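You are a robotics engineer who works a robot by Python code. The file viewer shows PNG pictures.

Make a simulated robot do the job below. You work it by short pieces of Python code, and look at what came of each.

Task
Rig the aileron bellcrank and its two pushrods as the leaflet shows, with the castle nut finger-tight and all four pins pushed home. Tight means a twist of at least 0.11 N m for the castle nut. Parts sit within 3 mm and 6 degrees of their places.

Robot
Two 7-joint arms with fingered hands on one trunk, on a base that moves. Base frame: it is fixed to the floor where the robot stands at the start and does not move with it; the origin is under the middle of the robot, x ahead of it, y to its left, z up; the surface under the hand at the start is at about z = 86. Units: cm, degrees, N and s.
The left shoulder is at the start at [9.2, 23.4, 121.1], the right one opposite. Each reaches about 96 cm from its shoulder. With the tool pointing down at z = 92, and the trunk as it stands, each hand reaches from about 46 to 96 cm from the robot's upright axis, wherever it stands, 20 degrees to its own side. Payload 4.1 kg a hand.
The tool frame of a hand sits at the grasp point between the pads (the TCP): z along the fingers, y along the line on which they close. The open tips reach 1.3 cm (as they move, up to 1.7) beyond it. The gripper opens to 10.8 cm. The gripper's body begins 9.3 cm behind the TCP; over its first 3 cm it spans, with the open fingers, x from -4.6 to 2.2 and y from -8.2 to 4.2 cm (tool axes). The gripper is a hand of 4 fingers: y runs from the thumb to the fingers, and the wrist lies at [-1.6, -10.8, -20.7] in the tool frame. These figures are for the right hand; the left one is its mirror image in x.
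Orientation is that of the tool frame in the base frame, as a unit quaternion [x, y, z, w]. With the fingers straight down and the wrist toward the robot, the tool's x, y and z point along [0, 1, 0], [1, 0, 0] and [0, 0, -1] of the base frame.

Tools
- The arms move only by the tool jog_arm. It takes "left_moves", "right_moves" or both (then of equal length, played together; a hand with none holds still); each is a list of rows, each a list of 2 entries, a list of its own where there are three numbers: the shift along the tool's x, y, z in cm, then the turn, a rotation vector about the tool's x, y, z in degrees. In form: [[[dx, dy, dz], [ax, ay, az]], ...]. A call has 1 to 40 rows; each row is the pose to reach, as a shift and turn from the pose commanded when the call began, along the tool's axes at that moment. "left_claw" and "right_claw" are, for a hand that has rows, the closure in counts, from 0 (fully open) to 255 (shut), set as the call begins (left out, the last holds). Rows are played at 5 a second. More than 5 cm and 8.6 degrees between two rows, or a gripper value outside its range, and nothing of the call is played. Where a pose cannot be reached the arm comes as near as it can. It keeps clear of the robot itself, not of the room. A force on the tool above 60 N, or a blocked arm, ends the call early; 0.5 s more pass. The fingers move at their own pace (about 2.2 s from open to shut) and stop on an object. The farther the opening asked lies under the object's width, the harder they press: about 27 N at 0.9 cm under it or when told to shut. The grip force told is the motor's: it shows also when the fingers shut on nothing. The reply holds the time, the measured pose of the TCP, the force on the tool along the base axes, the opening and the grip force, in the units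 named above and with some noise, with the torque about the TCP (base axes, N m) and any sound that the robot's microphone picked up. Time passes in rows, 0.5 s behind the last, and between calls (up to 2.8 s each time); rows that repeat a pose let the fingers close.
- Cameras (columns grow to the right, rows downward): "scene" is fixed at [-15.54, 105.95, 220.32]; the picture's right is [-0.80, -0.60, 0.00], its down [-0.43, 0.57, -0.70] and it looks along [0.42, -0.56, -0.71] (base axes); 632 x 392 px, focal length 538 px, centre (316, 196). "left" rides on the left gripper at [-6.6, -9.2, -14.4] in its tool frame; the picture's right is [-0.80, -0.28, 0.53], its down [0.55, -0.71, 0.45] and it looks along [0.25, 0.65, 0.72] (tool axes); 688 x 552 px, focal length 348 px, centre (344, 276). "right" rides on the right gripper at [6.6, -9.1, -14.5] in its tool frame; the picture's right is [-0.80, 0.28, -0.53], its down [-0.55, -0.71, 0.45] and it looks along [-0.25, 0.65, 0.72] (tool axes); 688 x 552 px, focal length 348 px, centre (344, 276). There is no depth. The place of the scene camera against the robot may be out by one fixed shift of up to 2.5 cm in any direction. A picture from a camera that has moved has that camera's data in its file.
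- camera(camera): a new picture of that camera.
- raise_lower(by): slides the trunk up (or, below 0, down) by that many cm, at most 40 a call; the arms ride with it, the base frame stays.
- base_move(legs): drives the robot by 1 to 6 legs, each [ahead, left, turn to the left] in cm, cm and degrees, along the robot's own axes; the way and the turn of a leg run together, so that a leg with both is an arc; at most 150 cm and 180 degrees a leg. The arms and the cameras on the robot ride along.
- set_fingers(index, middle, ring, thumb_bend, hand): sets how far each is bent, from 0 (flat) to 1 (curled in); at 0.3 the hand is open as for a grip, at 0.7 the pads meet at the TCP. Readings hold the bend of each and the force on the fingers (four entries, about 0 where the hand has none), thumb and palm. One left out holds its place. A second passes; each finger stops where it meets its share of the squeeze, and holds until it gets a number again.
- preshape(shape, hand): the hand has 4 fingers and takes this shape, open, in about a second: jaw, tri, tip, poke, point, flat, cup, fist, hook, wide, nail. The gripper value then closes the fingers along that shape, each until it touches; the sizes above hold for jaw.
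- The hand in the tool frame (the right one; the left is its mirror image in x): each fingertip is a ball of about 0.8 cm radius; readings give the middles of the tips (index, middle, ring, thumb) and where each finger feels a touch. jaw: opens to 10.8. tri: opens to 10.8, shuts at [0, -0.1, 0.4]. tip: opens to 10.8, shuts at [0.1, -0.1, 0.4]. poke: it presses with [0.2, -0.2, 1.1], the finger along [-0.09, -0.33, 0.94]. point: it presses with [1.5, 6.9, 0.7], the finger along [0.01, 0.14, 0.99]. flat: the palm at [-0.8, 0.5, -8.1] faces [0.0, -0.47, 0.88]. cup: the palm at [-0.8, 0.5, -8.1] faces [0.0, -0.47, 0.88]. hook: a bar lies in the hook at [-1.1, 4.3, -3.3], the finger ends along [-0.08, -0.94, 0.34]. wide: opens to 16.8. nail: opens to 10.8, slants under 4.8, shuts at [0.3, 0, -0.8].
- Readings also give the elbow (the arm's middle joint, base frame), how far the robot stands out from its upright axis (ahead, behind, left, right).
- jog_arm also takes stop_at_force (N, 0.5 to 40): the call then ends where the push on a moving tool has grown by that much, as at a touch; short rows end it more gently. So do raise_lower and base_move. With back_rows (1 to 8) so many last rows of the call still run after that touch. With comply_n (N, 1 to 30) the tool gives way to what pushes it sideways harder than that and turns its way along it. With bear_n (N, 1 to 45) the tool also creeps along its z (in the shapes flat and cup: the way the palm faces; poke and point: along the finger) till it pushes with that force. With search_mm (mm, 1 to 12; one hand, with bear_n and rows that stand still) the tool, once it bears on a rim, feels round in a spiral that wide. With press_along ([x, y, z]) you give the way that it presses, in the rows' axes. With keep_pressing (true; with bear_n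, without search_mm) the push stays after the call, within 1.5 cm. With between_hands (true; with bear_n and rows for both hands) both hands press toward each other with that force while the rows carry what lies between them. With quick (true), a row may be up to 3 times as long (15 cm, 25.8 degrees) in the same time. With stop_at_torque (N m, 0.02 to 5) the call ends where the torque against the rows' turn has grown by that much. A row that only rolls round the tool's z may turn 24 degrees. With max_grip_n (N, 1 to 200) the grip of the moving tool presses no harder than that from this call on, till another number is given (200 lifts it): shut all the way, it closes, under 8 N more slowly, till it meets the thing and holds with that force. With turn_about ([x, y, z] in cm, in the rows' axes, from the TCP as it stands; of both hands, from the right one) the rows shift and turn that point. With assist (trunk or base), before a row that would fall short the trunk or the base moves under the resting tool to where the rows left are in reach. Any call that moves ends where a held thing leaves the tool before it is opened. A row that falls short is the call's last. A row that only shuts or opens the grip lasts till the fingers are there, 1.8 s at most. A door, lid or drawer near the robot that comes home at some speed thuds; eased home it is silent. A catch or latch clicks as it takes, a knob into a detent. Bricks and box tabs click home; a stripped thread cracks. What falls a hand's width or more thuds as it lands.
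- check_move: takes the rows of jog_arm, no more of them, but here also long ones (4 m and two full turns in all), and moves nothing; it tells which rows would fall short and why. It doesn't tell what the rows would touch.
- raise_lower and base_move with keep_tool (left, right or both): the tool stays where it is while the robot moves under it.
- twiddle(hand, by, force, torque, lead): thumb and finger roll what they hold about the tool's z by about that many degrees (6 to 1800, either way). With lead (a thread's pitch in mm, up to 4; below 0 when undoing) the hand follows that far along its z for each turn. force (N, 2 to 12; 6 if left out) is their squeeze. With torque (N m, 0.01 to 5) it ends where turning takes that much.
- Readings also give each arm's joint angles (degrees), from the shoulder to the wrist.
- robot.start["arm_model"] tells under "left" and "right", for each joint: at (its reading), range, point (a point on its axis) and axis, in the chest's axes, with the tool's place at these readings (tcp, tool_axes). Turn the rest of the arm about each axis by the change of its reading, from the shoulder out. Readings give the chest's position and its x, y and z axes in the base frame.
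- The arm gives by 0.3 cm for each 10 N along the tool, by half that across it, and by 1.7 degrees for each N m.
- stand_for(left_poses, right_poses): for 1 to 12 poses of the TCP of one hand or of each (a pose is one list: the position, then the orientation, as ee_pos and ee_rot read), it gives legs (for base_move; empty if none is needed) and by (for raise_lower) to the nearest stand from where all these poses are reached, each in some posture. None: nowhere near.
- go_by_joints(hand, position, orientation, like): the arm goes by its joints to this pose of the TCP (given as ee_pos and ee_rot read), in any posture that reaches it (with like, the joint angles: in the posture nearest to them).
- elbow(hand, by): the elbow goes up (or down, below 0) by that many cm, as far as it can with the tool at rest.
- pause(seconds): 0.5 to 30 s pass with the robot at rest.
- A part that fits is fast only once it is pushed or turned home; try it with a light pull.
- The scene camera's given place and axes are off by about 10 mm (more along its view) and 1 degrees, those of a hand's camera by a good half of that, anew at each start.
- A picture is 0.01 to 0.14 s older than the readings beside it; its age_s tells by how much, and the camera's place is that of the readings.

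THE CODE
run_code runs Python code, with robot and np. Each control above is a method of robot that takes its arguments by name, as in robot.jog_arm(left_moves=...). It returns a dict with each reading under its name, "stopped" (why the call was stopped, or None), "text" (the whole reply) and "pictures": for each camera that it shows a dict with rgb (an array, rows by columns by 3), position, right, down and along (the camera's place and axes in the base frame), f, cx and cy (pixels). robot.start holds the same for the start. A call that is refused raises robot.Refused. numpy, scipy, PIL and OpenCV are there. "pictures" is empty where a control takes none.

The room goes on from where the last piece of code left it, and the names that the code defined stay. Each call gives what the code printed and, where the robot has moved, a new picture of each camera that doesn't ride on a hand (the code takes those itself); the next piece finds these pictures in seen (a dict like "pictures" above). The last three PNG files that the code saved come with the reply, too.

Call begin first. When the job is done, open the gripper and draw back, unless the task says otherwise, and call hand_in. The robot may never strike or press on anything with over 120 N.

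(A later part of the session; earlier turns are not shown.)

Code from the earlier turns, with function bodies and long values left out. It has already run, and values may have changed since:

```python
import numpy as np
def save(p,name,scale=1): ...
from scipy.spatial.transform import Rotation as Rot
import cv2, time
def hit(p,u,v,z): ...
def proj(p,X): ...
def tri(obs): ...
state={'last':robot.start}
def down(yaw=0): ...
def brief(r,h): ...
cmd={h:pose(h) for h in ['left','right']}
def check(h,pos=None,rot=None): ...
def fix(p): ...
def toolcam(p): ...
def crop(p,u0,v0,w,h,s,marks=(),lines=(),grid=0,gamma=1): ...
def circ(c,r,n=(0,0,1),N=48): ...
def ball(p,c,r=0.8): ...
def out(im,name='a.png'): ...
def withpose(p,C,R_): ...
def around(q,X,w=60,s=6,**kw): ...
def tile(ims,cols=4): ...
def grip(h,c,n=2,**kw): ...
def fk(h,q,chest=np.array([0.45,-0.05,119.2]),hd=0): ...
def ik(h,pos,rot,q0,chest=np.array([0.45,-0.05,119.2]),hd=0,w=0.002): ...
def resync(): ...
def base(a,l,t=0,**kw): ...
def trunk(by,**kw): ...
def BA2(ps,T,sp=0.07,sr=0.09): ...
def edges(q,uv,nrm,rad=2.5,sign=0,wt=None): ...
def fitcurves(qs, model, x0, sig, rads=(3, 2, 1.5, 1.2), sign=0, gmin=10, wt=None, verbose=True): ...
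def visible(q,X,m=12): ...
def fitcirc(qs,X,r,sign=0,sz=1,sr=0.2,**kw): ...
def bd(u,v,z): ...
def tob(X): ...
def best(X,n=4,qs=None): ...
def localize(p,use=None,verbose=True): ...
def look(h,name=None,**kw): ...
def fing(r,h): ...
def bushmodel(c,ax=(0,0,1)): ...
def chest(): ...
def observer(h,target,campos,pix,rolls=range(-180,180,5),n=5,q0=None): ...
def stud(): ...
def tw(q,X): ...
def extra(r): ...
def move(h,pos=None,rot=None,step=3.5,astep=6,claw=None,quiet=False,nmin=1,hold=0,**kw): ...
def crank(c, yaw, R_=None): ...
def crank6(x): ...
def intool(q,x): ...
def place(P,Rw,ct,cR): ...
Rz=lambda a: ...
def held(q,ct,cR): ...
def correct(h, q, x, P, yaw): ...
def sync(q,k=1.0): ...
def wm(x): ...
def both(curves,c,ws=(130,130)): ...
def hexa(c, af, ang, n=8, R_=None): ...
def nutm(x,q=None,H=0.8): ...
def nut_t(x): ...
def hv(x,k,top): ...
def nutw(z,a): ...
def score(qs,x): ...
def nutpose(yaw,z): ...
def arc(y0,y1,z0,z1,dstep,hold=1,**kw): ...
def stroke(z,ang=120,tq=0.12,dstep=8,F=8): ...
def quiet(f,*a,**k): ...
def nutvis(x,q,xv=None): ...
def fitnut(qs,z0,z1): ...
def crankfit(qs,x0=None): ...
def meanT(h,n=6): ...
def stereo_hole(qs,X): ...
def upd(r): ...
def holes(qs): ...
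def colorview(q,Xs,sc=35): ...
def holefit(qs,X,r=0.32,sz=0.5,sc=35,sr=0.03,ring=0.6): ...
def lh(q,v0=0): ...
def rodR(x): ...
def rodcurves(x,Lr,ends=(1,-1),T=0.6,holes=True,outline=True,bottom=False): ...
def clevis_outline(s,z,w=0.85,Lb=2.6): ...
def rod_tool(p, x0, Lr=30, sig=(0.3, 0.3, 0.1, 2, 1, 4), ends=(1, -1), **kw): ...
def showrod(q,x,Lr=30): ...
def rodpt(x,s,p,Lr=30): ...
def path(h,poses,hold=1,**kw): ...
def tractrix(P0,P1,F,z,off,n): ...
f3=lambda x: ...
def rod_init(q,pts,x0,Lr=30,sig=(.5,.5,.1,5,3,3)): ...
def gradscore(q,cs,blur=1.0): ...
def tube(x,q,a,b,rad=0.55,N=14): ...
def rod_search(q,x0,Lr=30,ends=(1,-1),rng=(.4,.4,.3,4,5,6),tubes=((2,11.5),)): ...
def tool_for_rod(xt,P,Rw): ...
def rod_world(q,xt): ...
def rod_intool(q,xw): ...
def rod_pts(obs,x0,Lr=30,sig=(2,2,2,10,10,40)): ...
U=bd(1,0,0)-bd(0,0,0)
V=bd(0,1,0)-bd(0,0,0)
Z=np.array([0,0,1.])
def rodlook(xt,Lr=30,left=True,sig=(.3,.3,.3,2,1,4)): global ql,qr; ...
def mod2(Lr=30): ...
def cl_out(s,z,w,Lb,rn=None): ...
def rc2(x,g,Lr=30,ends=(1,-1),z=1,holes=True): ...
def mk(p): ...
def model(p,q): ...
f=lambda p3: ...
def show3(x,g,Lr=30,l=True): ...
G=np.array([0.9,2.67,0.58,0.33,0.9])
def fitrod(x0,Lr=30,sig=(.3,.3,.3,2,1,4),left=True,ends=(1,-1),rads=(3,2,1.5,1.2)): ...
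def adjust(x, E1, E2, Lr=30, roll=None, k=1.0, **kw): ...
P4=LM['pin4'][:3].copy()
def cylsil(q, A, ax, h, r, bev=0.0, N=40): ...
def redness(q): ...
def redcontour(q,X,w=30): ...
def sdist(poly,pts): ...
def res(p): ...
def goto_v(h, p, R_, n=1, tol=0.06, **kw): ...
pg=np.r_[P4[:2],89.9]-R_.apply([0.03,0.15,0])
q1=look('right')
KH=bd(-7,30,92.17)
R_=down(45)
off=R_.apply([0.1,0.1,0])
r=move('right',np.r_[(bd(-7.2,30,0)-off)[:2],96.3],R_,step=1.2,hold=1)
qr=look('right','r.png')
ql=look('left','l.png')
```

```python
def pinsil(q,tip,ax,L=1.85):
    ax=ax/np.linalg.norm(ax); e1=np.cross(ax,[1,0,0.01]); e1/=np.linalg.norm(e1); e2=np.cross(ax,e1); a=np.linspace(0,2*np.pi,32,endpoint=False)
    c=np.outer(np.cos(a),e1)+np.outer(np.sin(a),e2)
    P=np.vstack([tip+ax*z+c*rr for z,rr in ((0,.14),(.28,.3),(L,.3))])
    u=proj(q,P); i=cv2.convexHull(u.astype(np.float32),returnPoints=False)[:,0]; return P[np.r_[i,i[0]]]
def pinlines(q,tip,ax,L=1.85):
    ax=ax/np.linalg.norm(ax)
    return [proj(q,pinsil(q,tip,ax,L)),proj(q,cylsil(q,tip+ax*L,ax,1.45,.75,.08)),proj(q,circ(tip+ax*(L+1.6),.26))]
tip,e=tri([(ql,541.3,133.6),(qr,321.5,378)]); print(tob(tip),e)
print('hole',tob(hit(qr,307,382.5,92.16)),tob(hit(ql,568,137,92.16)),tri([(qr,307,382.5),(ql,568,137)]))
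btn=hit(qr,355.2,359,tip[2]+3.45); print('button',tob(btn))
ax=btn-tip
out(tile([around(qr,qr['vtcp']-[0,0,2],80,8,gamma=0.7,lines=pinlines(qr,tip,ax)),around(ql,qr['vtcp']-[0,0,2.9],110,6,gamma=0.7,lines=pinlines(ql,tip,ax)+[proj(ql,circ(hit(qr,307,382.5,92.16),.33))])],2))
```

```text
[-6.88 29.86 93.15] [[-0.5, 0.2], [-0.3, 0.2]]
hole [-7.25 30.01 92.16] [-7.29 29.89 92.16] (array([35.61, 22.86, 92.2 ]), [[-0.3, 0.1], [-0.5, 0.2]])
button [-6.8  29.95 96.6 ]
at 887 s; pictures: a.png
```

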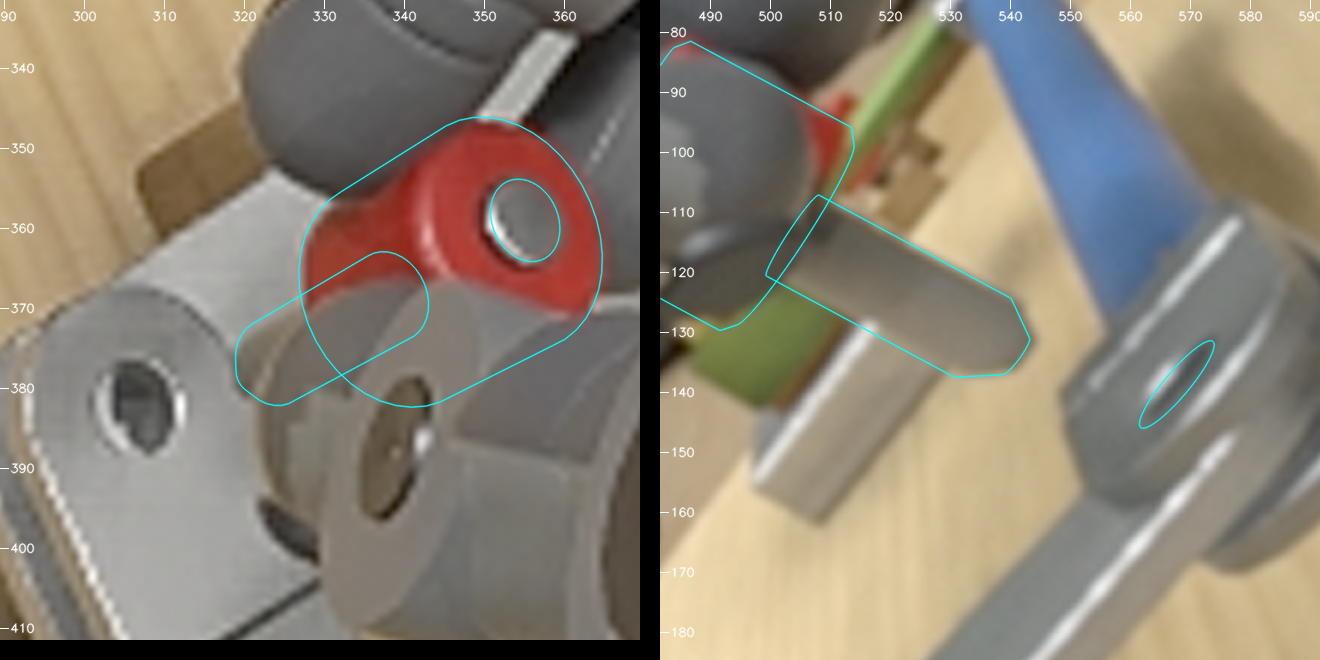

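```python
tipT=qr['vrot'].inv().apply(tip-qr['vtcp']); axT=qr['vrot'].inv().apply(ax/np.linalg.norm(ax)); print(tipT,axT)
def fitpin(tip0,ax0,sig=(.15,.15,.1,.02,.02),zmin=None):
    ax0=ax0/ax0[2]
    def model(p,q):
        a=np.r_[p[3:5],1]; a/=np.linalg.norm(a); t=p[:3]
        if q['cam']=='right':
            e1=np.cross(a,[0,1,0]); e1/=np.linalg.norm(e1); e2=np.cross(a,e1); an=np.linspace(0,2*np.pi,21)
            return [t+a*3.45+.26*(np.outer(np.cos(an),e1)+np.outer(np.sin(an),e2))]
        w=q['position']-t; w-=a*(w@a); w/=np.linalg.norm(w); n=np.cross(a,w); cs=[]
        for s in (1,-1):
            cs.append(np.linspace(t+a*.35+s*n*.3,t+a*1.6+s*n*.3,10))
            if zmin is None: cs.append(np.linspace(t+s*n*.14,t+a*.28+s*n*.3,4))
        if zmin is None: cs.append(np.linspace(t-n*.1-w*0+w*.1,t+n*.1+w*.1,4))
        return cs
    p=fitcurves([qr,ql],model,np.r_[tip0,ax0[:2]],sig,gmin=5)
    a=np.r_[p[3:5],1]; a/=np.linalg.norm(a); print('tip',tob(p[:3]),'ax',a); return p[:3],a
def pinshow(tip,ax,extra=()):
    c=tip+0.5*Z
    return tile([around(qr,c+Z,80,8,gamma=0.7,lines=pinlines(qr,tip,ax)+[proj(qr,e) for e in extra]),around(ql,c,110,6,gamma=0.7,lines=pinlines(ql,tip,ax)+[proj(ql,e) for e in extra])],2)
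def pinlook(**kw):
    global qr,ql
    qr=look('right'); ql=look('left')
    return fitpin(qr['vtcp']+qr['vrot'].apply(tipT),qr['vrot'].apply(axT),**kw)
move('right',cmd['right'][0]+bd(-7.13,30.0,92.4)-tip,step=0.3,hold=1)
tip,ax=pinlook()
out(pinshow(tip,ax,[circ(bd(-7.25,30.01,92.16),.33)]))
```

```text
[-0.12 -0.01  3.14] [ 0.01  0.04 -1.  ]
right t 888.5 pos [35.5  23.   95.57] rot [ 0.17 -0.17 44.82] F [0.0, 1.3, 0.8] T [0.01, 0.0, 0.03] w 0.66 g 7.3 stopped None
loc right 20 ['bNL'] corr [ 0.03  0.06 -0.05  0.02  0.04 -0.01] med 0.5
  vtcp [35.69 22.96 95.53] vrot [ 0.2  -0.26 45.04] cmd [35.45 22.83 95.55]
loc left 1 ['kScrew'] corr [ 0.09  0.06 -0.02  0.02 -0.01  0.06] med 0.02
  vtcp [44.98 31.36 95.07] vrot [ -0.22 -50.13 -61.87] cmd [44.99 31.57 95.1 ]
fit [35.758, 22.86, 92.367, 0.027, 0.032] med 0.41 n 47
tip [-7.15 29.99 92.37] ax [0.03 0.03 1.  ]
at 889 s; pictures: scene, a.png
```

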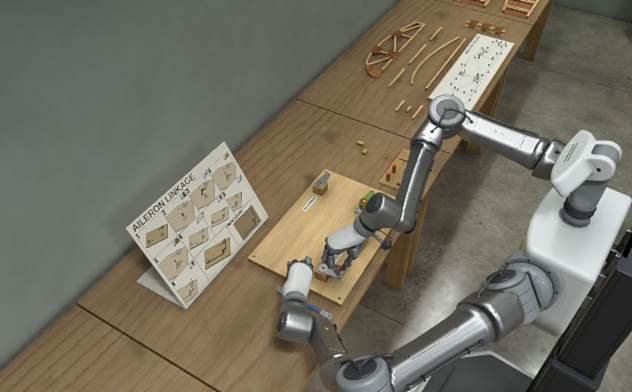

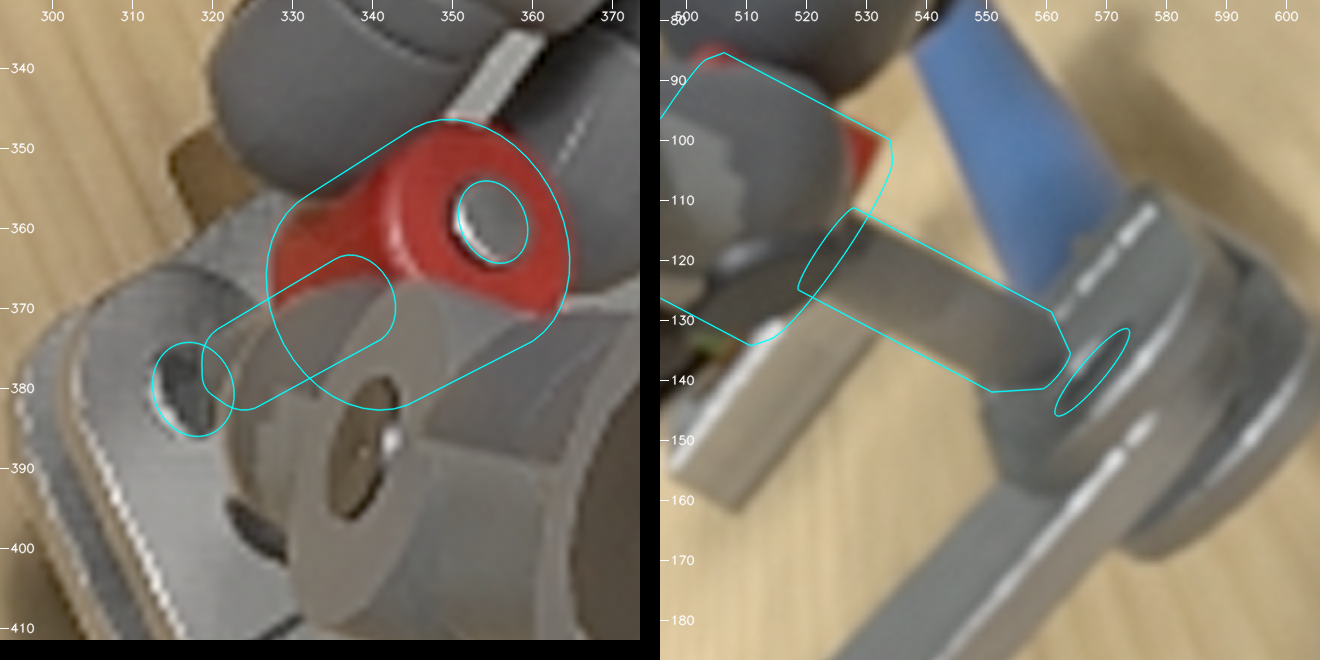

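```python
p0,R_=cmd['right']
ps=[(p0-0.2*Z,R_),(p0-0.42*Z+0.04*U,R_),(p0-0.45*Z+0.15*U,R_),(p0-0.5*Z+0.15*U,R_)]+[(p0-a*Z+0.15*U,R_) for a in np.arange(0.65,1.51,0.14)]
r=path('right',ps,hold=1,stop_at_force=3); fing(r,'right'); extra(r)
tip,ax=pinlook(zmin=1)
out(pinshow(tip,ax,[circ(bd(-7.0,30.0,92.16),.33)]))
```

```text
right t 890.9 pos [35.86 23.03 94.58] rot [ 0.17 -0.17 44.82] F [-0.5, 0.3, 1.1] T [-0.02, -0.02, 0.01] w 0.55 g 6.8 stopped stopped in row 9 (right hand): the force on the tool changed by as much as was asked; the commanded pose now lies on the row's line, as far along as the tool got
  w 0.55 g 6.8 ff [2.7, 4.1, 0.0, 0.0, 5.3, 0.0] tips [[0.99, 0.7, 0.55], [-0.96, 1.08, 0.42], [-2.64, -0.48, -7.1], [-0.02, -1.22, 0.28]]
["stopped in row 9 (right hand): the force on the tool changed by as much as was asked; the commanded pose now lies on the row's line, as far along as the tool got"]
loc right 14 ['bNL'] corr [ 0.01 -0.04  0.02  0.   -0.05  0.12] med 0.45
  vtcp [35.89 23.04 94.64] vrot [ 0.14 -0.19 45.03] cmd [35.86 23.03 94.58]
loc left 1 ['kScrew'] corr [ 0.09  0.06 -0.03  0.02 -0.01  0.06] med 0.02
  vtcp [44.98 31.36 95.07] vrot [ -0.22 -50.13 -61.87] cmd [44.99 31.57 95.1 ]
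fit [35.967, 22.949, 91.614, 0.007, 0.033] med 0.32 n 38
tip [-6.93 30.06 91.61] ax [0.01 0.03 1.  ]
at 891 s; pictures: scene, a.png
```

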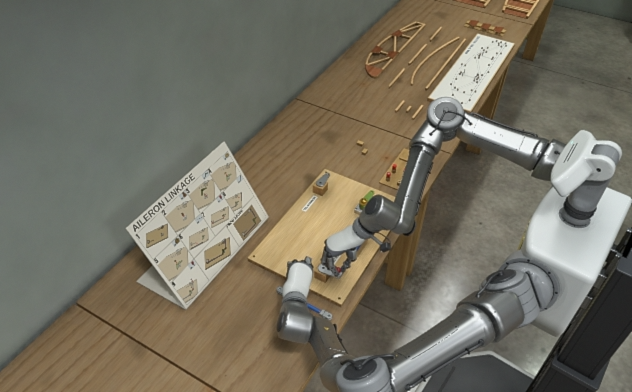

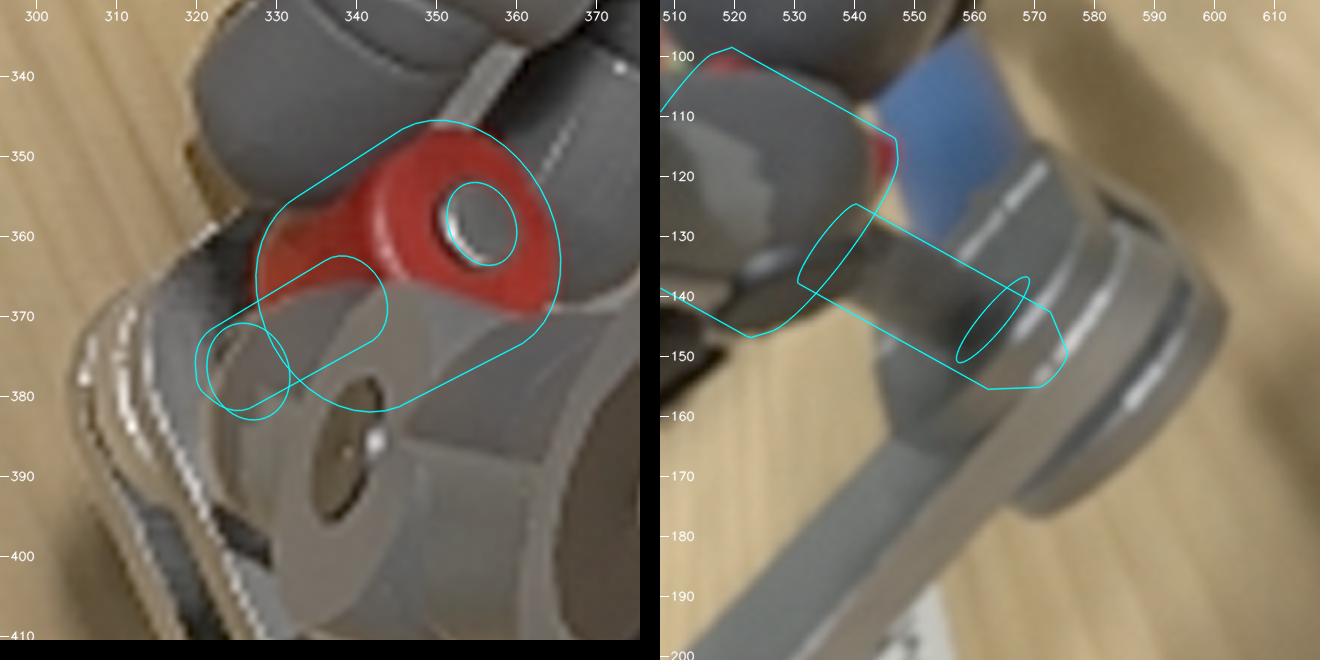

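```python
p0,R_=cmd['right']; s_=-0.09*U-0.06*V
ps=[(p0+0.03*Z+s_,R_)]*2+[(p0-a*Z+s_,R_) for a in np.arange(0.1,1.11,0.125)]
r=path('right',ps,hold=1,stop_at_force=4); fing(r,'right'); extra(r)
tip,ax=pinlook(zmin=1)
out(pinshow(tip,ax,[circ(bd(-7.0,30.0,92.16),.33)]))
```

```text
right t 892.6 pos [35.64 22.86 94.6 ] rot [ 0.17 -0.17 44.82] F [0.5, -0.7, -1.6] T [0.0, 0.0, -0.01] w 0.54 g 7.7 stopped stopped in row 6 (right hand): the force on the tool changed by as much as was asked; the commanded pose now lies on the row's line, as far along as the tool got
  w 0.54 g 7.7 ff [2.8, 4.3, 0.1, 0.1, 4.7, 0.0] tips [[0.99, 0.7, 0.55], [-0.96, 1.08, 0.42], [-2.64, -0.48, -7.1], [-0.02, -1.22, 0.28]]
["stopped in row 6 (right hand): the force on the tool changed by as much as was asked; the commanded pose now lies on the row's line, as far along as the tool got"]
loc right 11 ['bNL'] corr [-0.06  0.09  0.05  0.07  0.03 -0.04] med 0.92
  vtcp [35.79 22.94 94.57] vrot [ 0.18 -0.13 45.01] cmd [35.64 22.86 94.6 ]
loc left 1 ['kScrew'] corr [ 0.09  0.06 -0.02  0.02 -0.01  0.06] med 0.02
  vtcp [44.98 31.37 95.07] vrot [ -0.22 -50.13 -61.86] cmd [44.99 31.57 95.1 ]
fit [36.035, 22.837, 91.583, -0.06, 0.029] med 0.27 n 34
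tip [-6.88 29.94 91.58] ax [-0.06  0.03  1.  ]
at 893 s; pictures: scene, a.png
```

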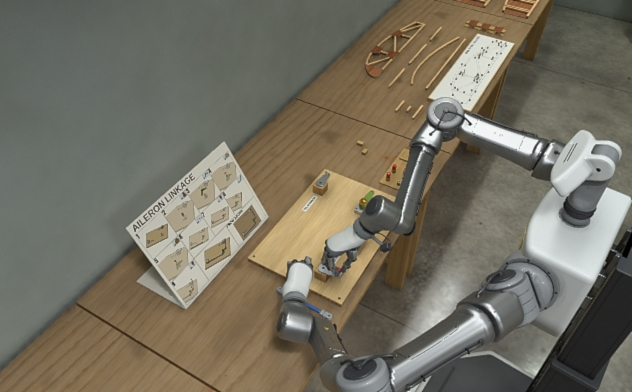

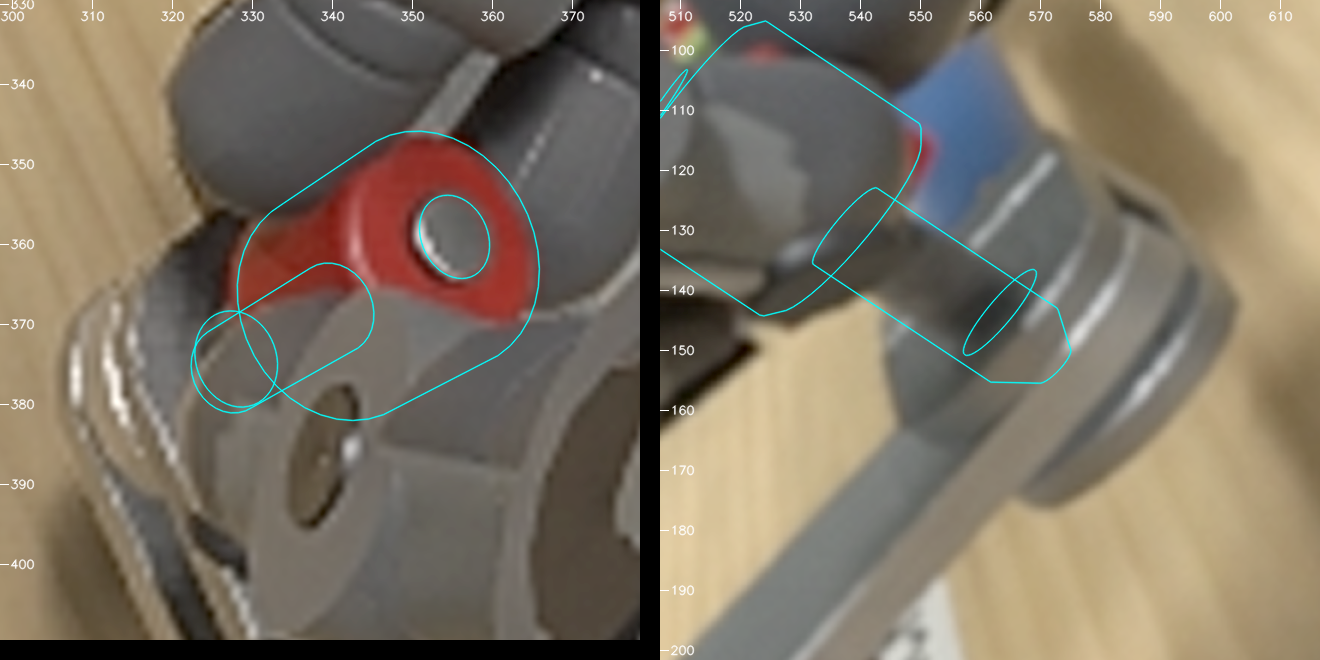

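```python
r=upd(robot.pause(seconds=1)); print(r['right_mean force'],r['right_wrist_torque'],r.get('right_touch'))
m=lambda x,q: ([rc2(x,G,30,(1,),holes=False)[0]] if q['cam']=='left' else [])+(tube(x,q,-11,11.5) if q['cam']=='left' else tube(x,q,2,9))
xn=np.r_[(bd(-7,30,91.56)+bd(-6.78,0,91.51))/2,96.6,-.1,0]
x=fitcurves([qr,ql],m,xn,(.2,.1,.01,1,.02,1)); print([tob(rodpt(x,s,(0,0,0))) for s in (1,-1)])
L_=lambda q:[proj(q,c) for c in rc2(xn,G,30,(1,))+rc2(xn,G,30,(1,),-1,False)]+[(proj(q,circ(bd(-7,30,z),1.0)),(255,0,255)) for z in (91.865,91.465)]
out(tile([around(qr,KH,70,9,gamma=0.7,lines=L_(qr)),around(ql,KH,90,7,gamma=0.7,lines=L_(ql)),around(qr,KH,70,9,gamma=0.7),around(ql,KH,90,7,gamma=0.7)],2))
```

```text
[0.31, -0.31, -1.64] [0.0, -0.01, -0.02] [[0.5, 0.49, 0.53], [-0.7, 0.65, 0.57], None, [-0.01, -0.63, 0.38]]
fit [37.673, 7.816, 91.539, 96.451, -0.103, 0.97] med 0.25 n 48
[array([-6.94, 29.83, 91.57]), array([-6.79, -0.17, 91.51])]
at 894 s; pictures: scene, a.png
```

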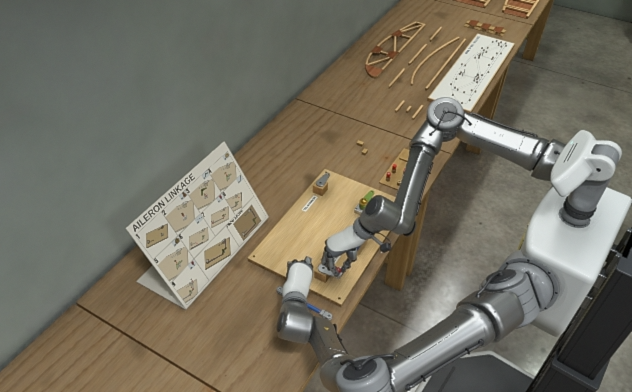

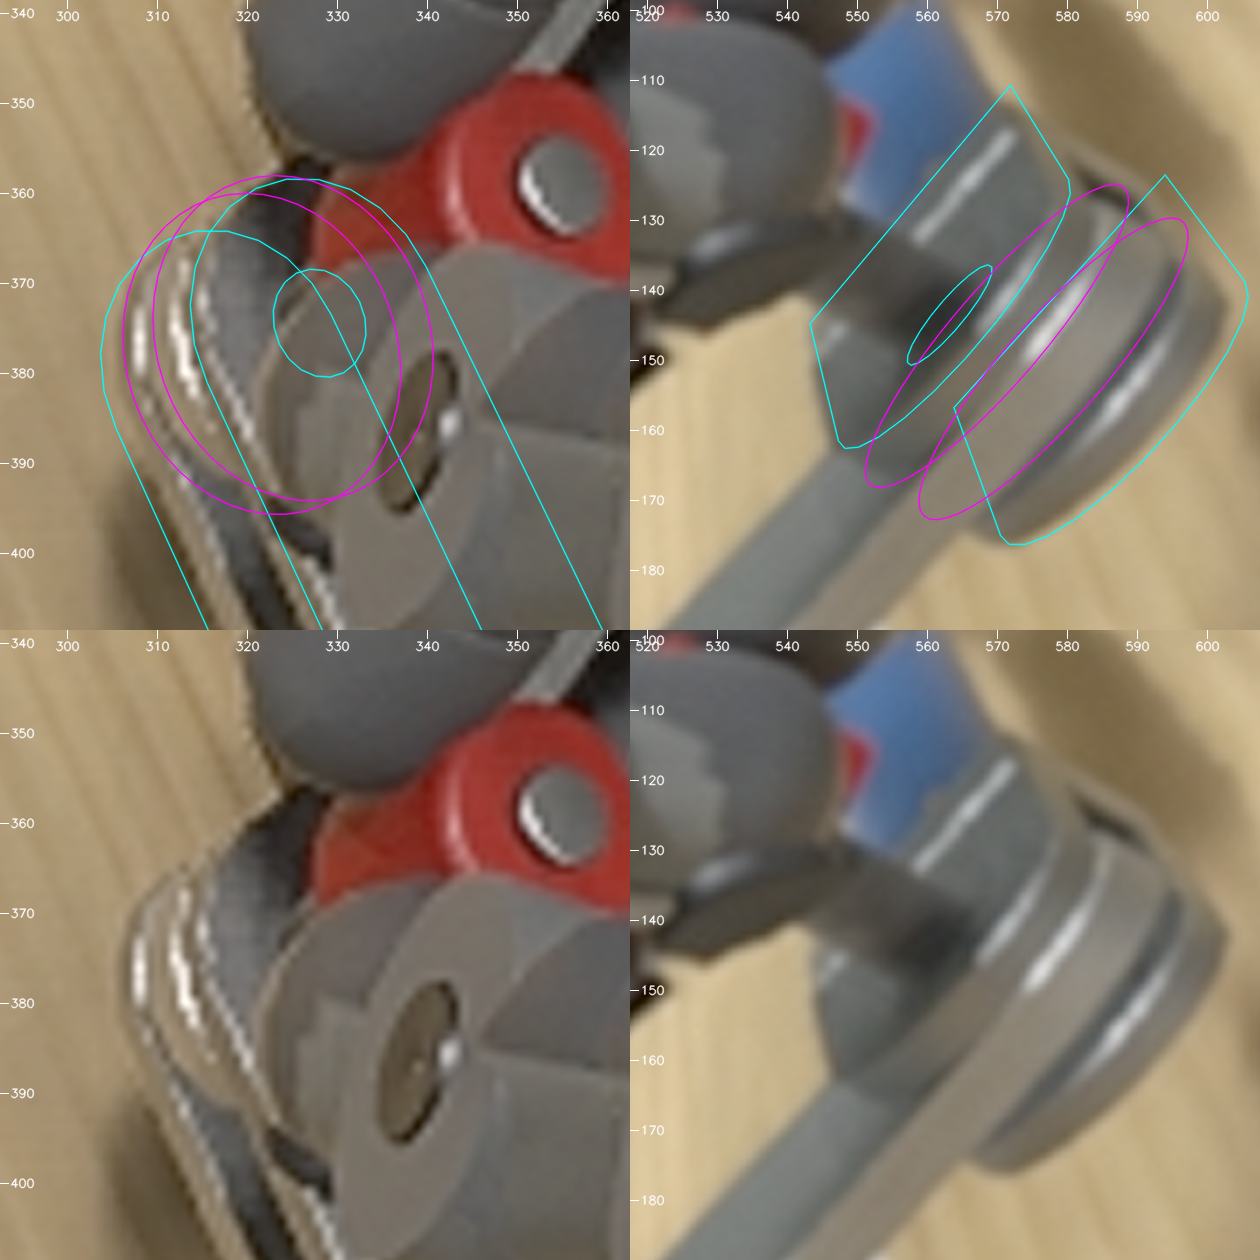

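```python
p0,R_=cmd['right']; s_=0.03*U-0.03*V
ps=[(p0-a*Z+s_,R_) for a in np.arange(0.1,1.11,0.125)]
r=path('right',ps,hold=1,stop_at_force=9); fing(r,'right'); extra(r)
tip,ax=pinlook(zmin=1)
out(pinshow(tip,ax,[circ(bd(-7.0,30.0,92.16),.33)]))
```

```text
right t 896.1 pos [35.63 22.82 93.84] rot [ 0.08 -0.25 44.82] F [0.3, -0.1, 6.9] T [0.0, 0.0, 0.0] w 0.49 g 6.9 stopped None
  w 0.49 g 6.9 ff [3.4, 5.7, 0.0, 0.0, 6.4, 0.1] tips [[0.93, 0.69, 0.42], [-0.93, 0.97, 0.38], [-2.64, -0.48, -7.1], [-0.02, -1.22, 0.28]]
[]
loc right 6 ['bNL'] corr [-0.07  0.09  0.03 -0.    0.02 -0.03] med 0.59
  vtcp [35.75 22.9  93.86] vrot [ 0.27 -0.24 44.93] cmd [35.67 22.83 93.5 ]
loc left 1 ['kScrew'] corr [ 0.09  0.06 -0.02  0.02 -0.01  0.06] med 0.02
  vtcp [44.95 31.35 95.08] vrot [ -0.21 -50.14 -61.87] cmd [44.99 31.57 95.1 ]
fit [35.877, 22.795, 91.197, -0.05, 0.02] med 0.18 n 30
tip [-7.04 29.92 91.2 ] ax [-0.05  0.02  1.  ]
at 896 s; pictures: scene, a.png
```

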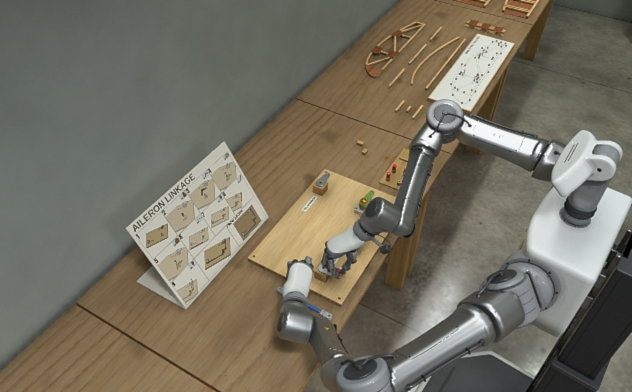

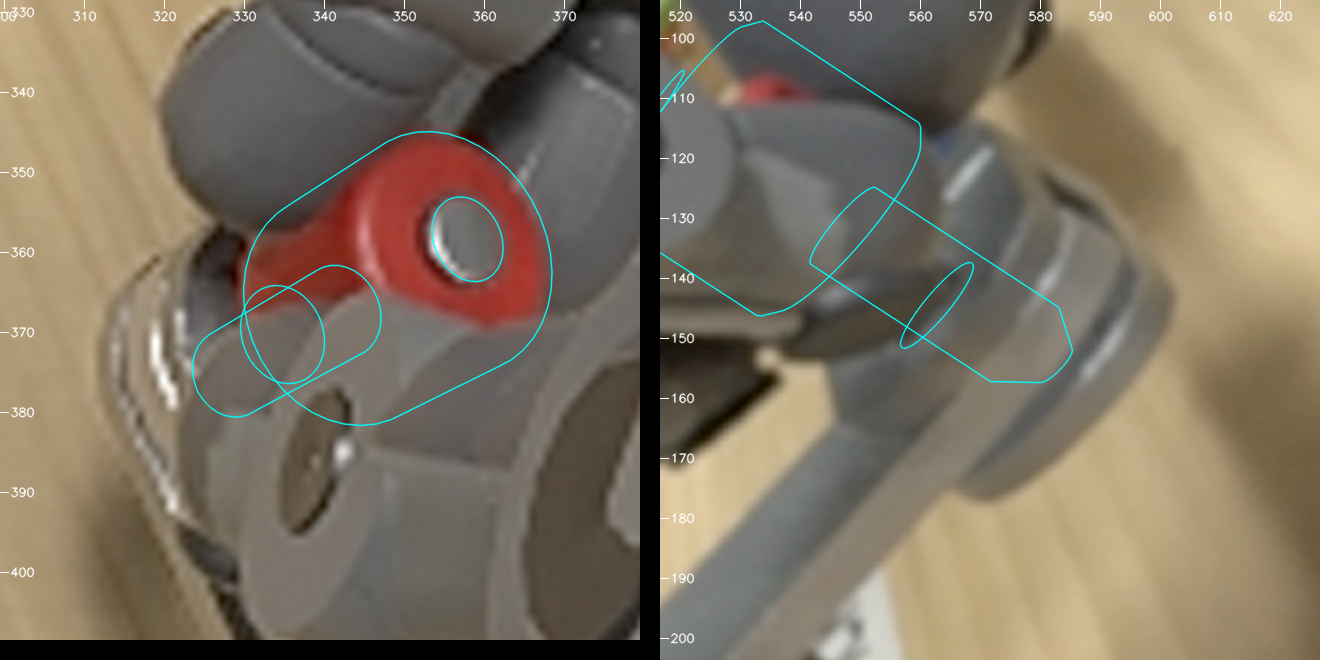

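```python
move('right',cmd['right'][0]+0.3*Z,step=0.15)
r=grip('right',185,5); fing(r,'right')
move('right',cmd['right'][0]+4*Z,step=1.0)
r=upd(robot.preshape(shape='poke',hand='right')); fing(r,'right')
qr=look('right'); ql=look('left')
tip,ax=fitpin(bd(-7,30,91.0),Z,zmin=1)
out(pinshow(tip,ax,[circ(bd(-7.0,30.0,92.16),.33)])); save(qr,'r.png',1.5)
```

```text
right t 897.0 pos [35.65 22.8  93.88] rot [ 0.17 -0.17 44.82] F [0.0, -0.1, 1.9] T [-0.02, -0.03, 0.0] w 0.49 g 6.9 stopped None
  w 2.93 g 0.1 ff [0.0, 0.1, 0.0, 0.1, 0.1, 0.0] tips [[0.94, 2.28, 0.47], [-0.87, 2.27, 0.37], [-2.69, -0.78, -6.01], [-0.07, -2.3, 0.27]]
right t 900.5 pos [35.56 22.95 97.82] rot [ 0.17 -0.17 44.82] F [0.4, -0.6, -0.3] T [0.02, -0.02, -0.03] w 2.93 g 0.2 stopped None
  w 0.0 g 0.0 ff [0.0, 0.0, 0.2, 0.0, 0.0, 0.1] tips [[0.22, 0.67, 0.55], [-0.97, -0.46, -4.52], [-2.7, -0.77, -5.59], [0.71, 0.03, -4.3]]
loc right 20 ['bNL'] corr [ 0.06 -0.04 -0.02  0.01  0.01 -0.02] med 0.31
  vtcp [35.73 22.93 97.78] vrot [ 0.19 -0.15 44.99] cmd [35.67 22.83 97.8 ]
loc left 1 ['kScrew'] corr [ 0.09  0.06 -0.03  0.02 -0.01  0.06] med 0.02
  vtcp [44.97 31.35 95.06] vrot [ -0.3  -50.12 -61.84] cmd [44.99 31.57 95.1 ]
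fit [35.911, 22.879, 90.992, -0.015, 0.001] med 0.25 n 34
tip [-6.99 30.   90.99] ax [-0.01  0.    1.  ]
at 902 s; pictures: scene, a.png, r.png
```

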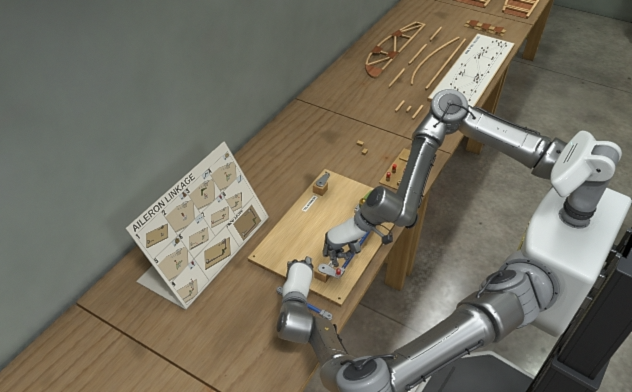

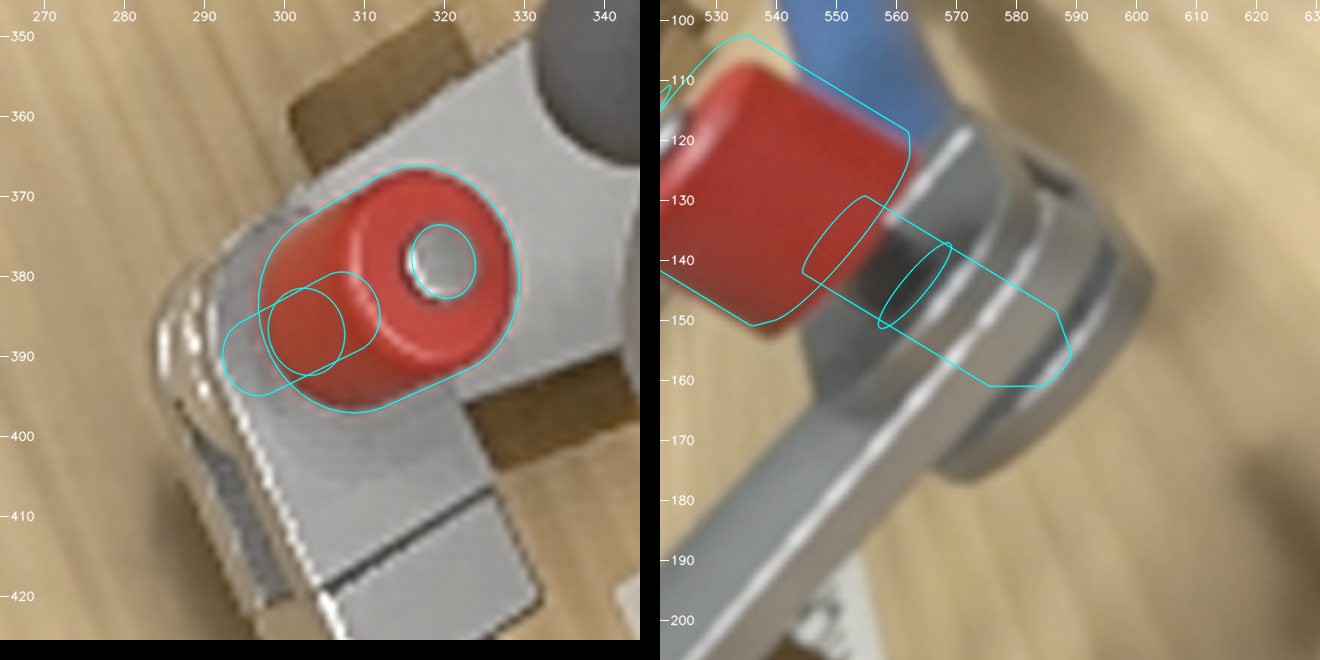

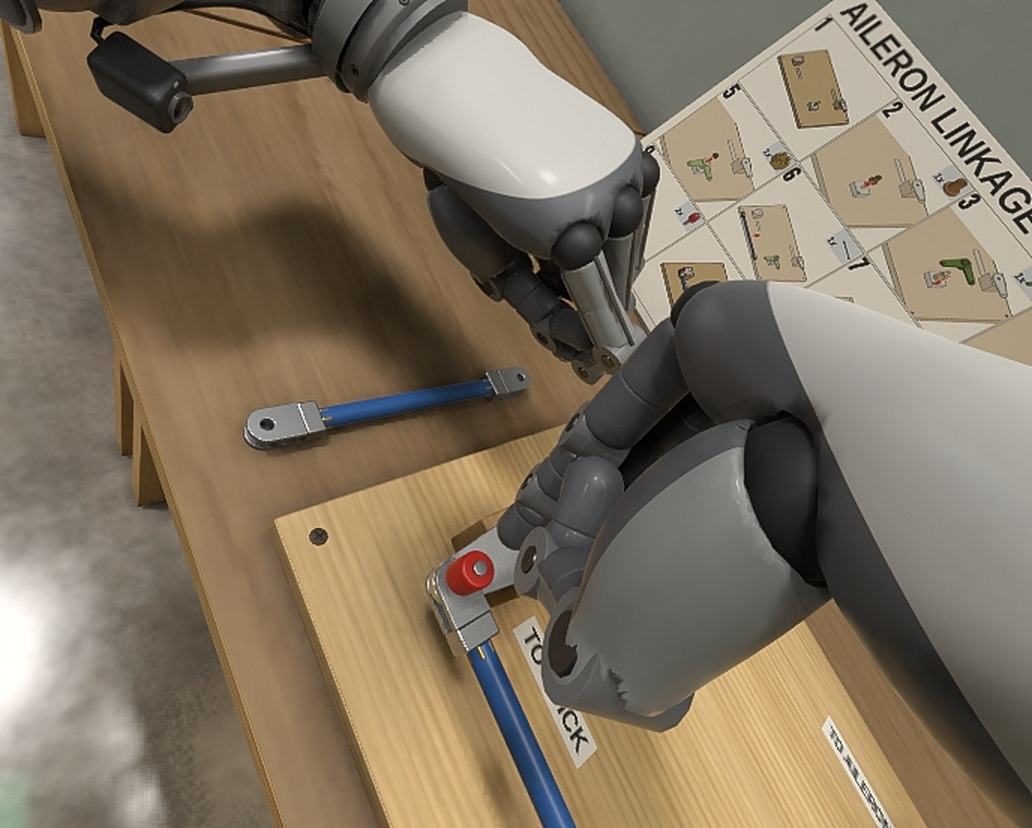

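```python
def sph(q,C,r,N=40):
    w=C-q['position']; w/=np.linalg.norm(w); e1=np.cross(w,Z); e1/=np.linalg.norm(e1); e2=np.cross(w,e1); a=np.linspace(0,2*np.pi,N)
    return C+r*(np.outer(np.cos(a),e1)+np.outer(np.sin(a),e2))
C=tw(qr,np.array([0.22,0.67,0.55])); print(tob(C))
out(tile([around(qr,C,80,8,gamma=0.6,lines=[proj(qr,sph(qr,C,.75))]),around(ql,C,130,5,gamma=0.6,lines=[proj(ql,sph(ql,C,.75))])],2))
```

```text
[-6.78 30.66 97.24]
at 902 s; pictures: a.png
```

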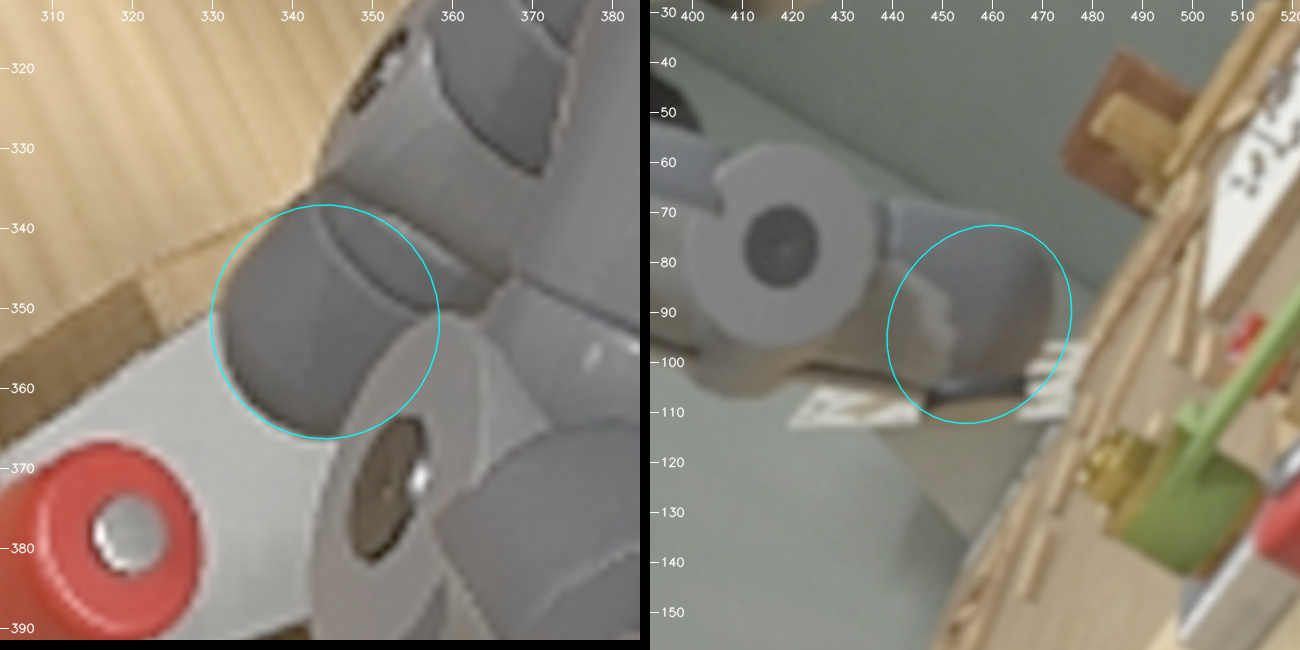

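```python
PK=np.array([0.17,0.55,0.45])
def pokeR(yaw):
    Rt=down(yaw); d=Rt.apply([-0.05,-0.26,0.96]); return Rot.align_vectors([[0,0,-1.]],[d])[0]*Rt
def pokepose(C,yaw): R_=pokeR(yaw); return np.array(C)-R_.apply(PK),R_
sync(qr)
p,R_=pokepose(bd(-7,30,95.7),45); print(check('right',p,R_))
qr=goto_v('right',p,R_,step=0.8,astep=4); ql=look('left')
C=tw(qr,PK); print(tob(C))
out(tile([around(qr,C,80,8,gamma=0.6,lines=[proj(qr,sph(qr,C,.72))]),around(ql,C-Z,130,5,gamma=0.6,lines=[proj(ql,sph(ql,C,.72))])],2))
```

```text
True
right t 903.3 pos [35.59 22.2  96.21] rot [  8.34 -13.01  44.63] F [-1.1, -0.4, -0.5] T [0.01, 0.02, 0.03] w 0.0 g 0.1 stopped None
loc right 20 ['bNL'] corr [ 0.04  0.08 -0.02  0.1   0.06  0.1 ] med 0.35
  vtcp [35.69 22.15 96.11] vrot [  8.4  -13.03  44.64] cmd [35.58 22.29 95.98]
right t 903.9 pos [35.44 22.29 95.89] rot [  8.42 -12.92  44.52] F [-0.7, 0.2, -0.4] T [0.01, 0.0, 0.0] w 0.0 g 0.1 stopped None
loc right 20 ['bNL'] corr [ 0.11 -0.02  0.02  0.1   0.08  0.01] med 0.48
  vtcp [35.49 22.37 95.95] vrot [  8.36 -12.96  44.6 ] cmd [35.48 22.43 95.86]
loc left 1 ['kScrew'] corr [ 0.08  0.06 -0.03  0.02 -0.01  0.06] med 0.02
  vtcp [44.97 31.37 95.06] vrot [ -0.22 -50.13 -61.86] cmd [44.99 31.57 95.1 ]
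[-7.09 30.08 95.67]
at 904 s; pictures: scene, a.png
```

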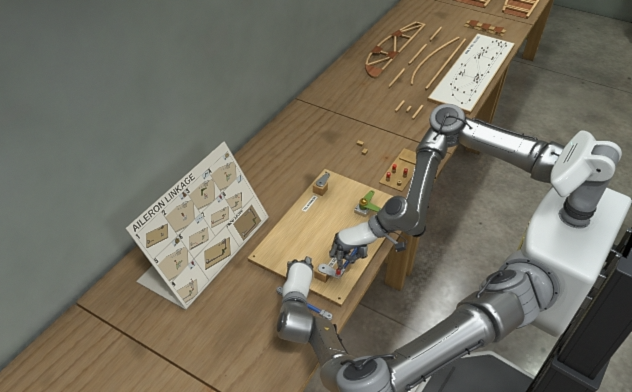

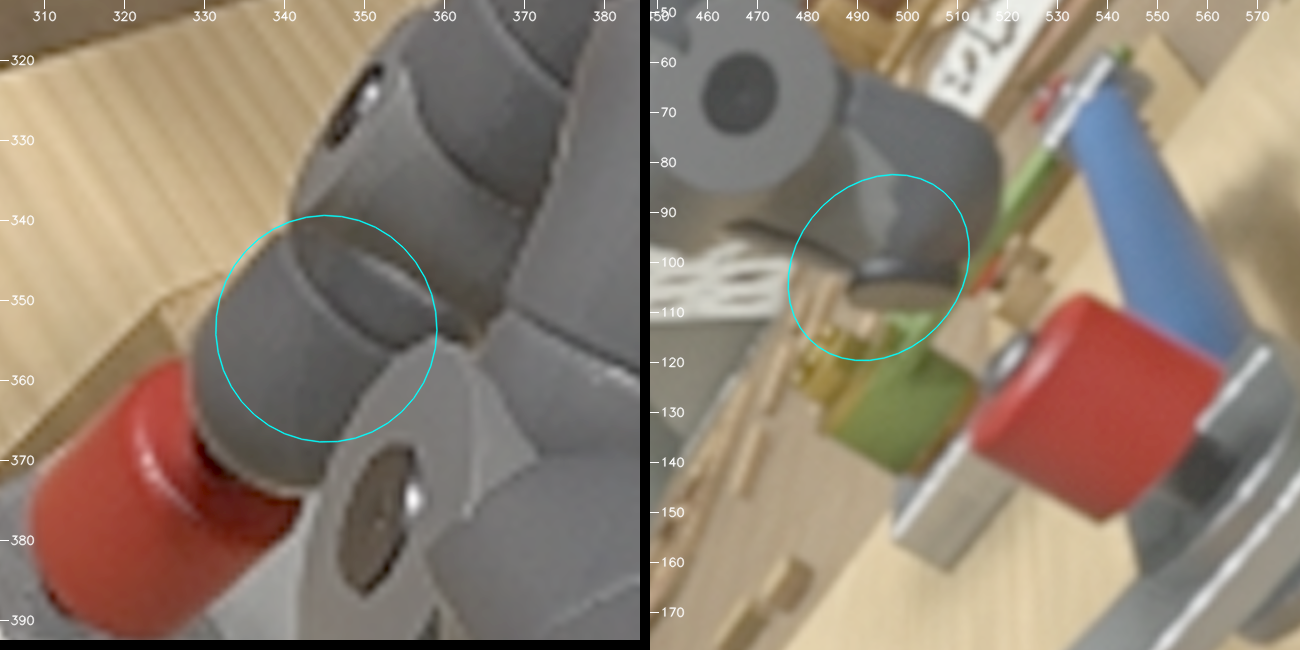

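```python
fing(state['last'],'right')
C,e=tri([(qr,341.5,360),(ql,502,87)]); print(tob(C),e); PK=qr['vrot'].inv().apply(C-qr['vtcp']); print(PK)
move('right',cmd['right'][0]+bd(-7,30,95.5)-C,hold=1,step=0.3)
qr=look('right'); ql=look('left'); C=tw(qr,PK); print(tob(C))
out(tile([around(qr,C,80,8,gamma=0.6,lines=[proj(qr,sph(qr,C,.68))]),around(ql,C-Z,130,5,gamma=0.6,lines=[proj(ql,sph(ql,C,.68))])],2))
```

```text
w 0.0 g 0.1 ff [0.0, 0.0, 0.1, 0.0, 0.0, 0.0] tips [[0.24, 0.14, 0.33], [-0.94, -0.38, -5.1], [-2.65, -0.8, -6.05], [0.7, -0.27, -4.41]]
[-7.64 29.85 95.71] [[-0.1, 0.0], [-0.1, 0.0]]
[ 0.34 -0.    0.27]
right t 904.9 pos [36.06 22.54 95.68] rot [  8.34 -13.01  44.52] F [0.9, 0.1, -0.6] T [0.03, 0.02, 0.03] w 0.0 g 0.1 stopped None
loc right 20 ['bNL'] corr [ 0.05  0.08  0.04  0.1   0.03 -0.04] med 0.57
  vtcp [36.16 22.59 95.68] vrot [  8.32 -12.87  44.63] cmd [36.1  22.65 95.65]
loc left 1 ['kScrew'] corr [ 0.09  0.06 -0.03  0.02 -0.01  0.06] med 0.02
  vtcp [44.98 31.36 95.06] vrot [ -0.22 -50.12 -61.86] cmd [44.99 31.57 95.1 ]
[-6.95 30.   95.44]
at 905 s; pictures: scene, a.png
```

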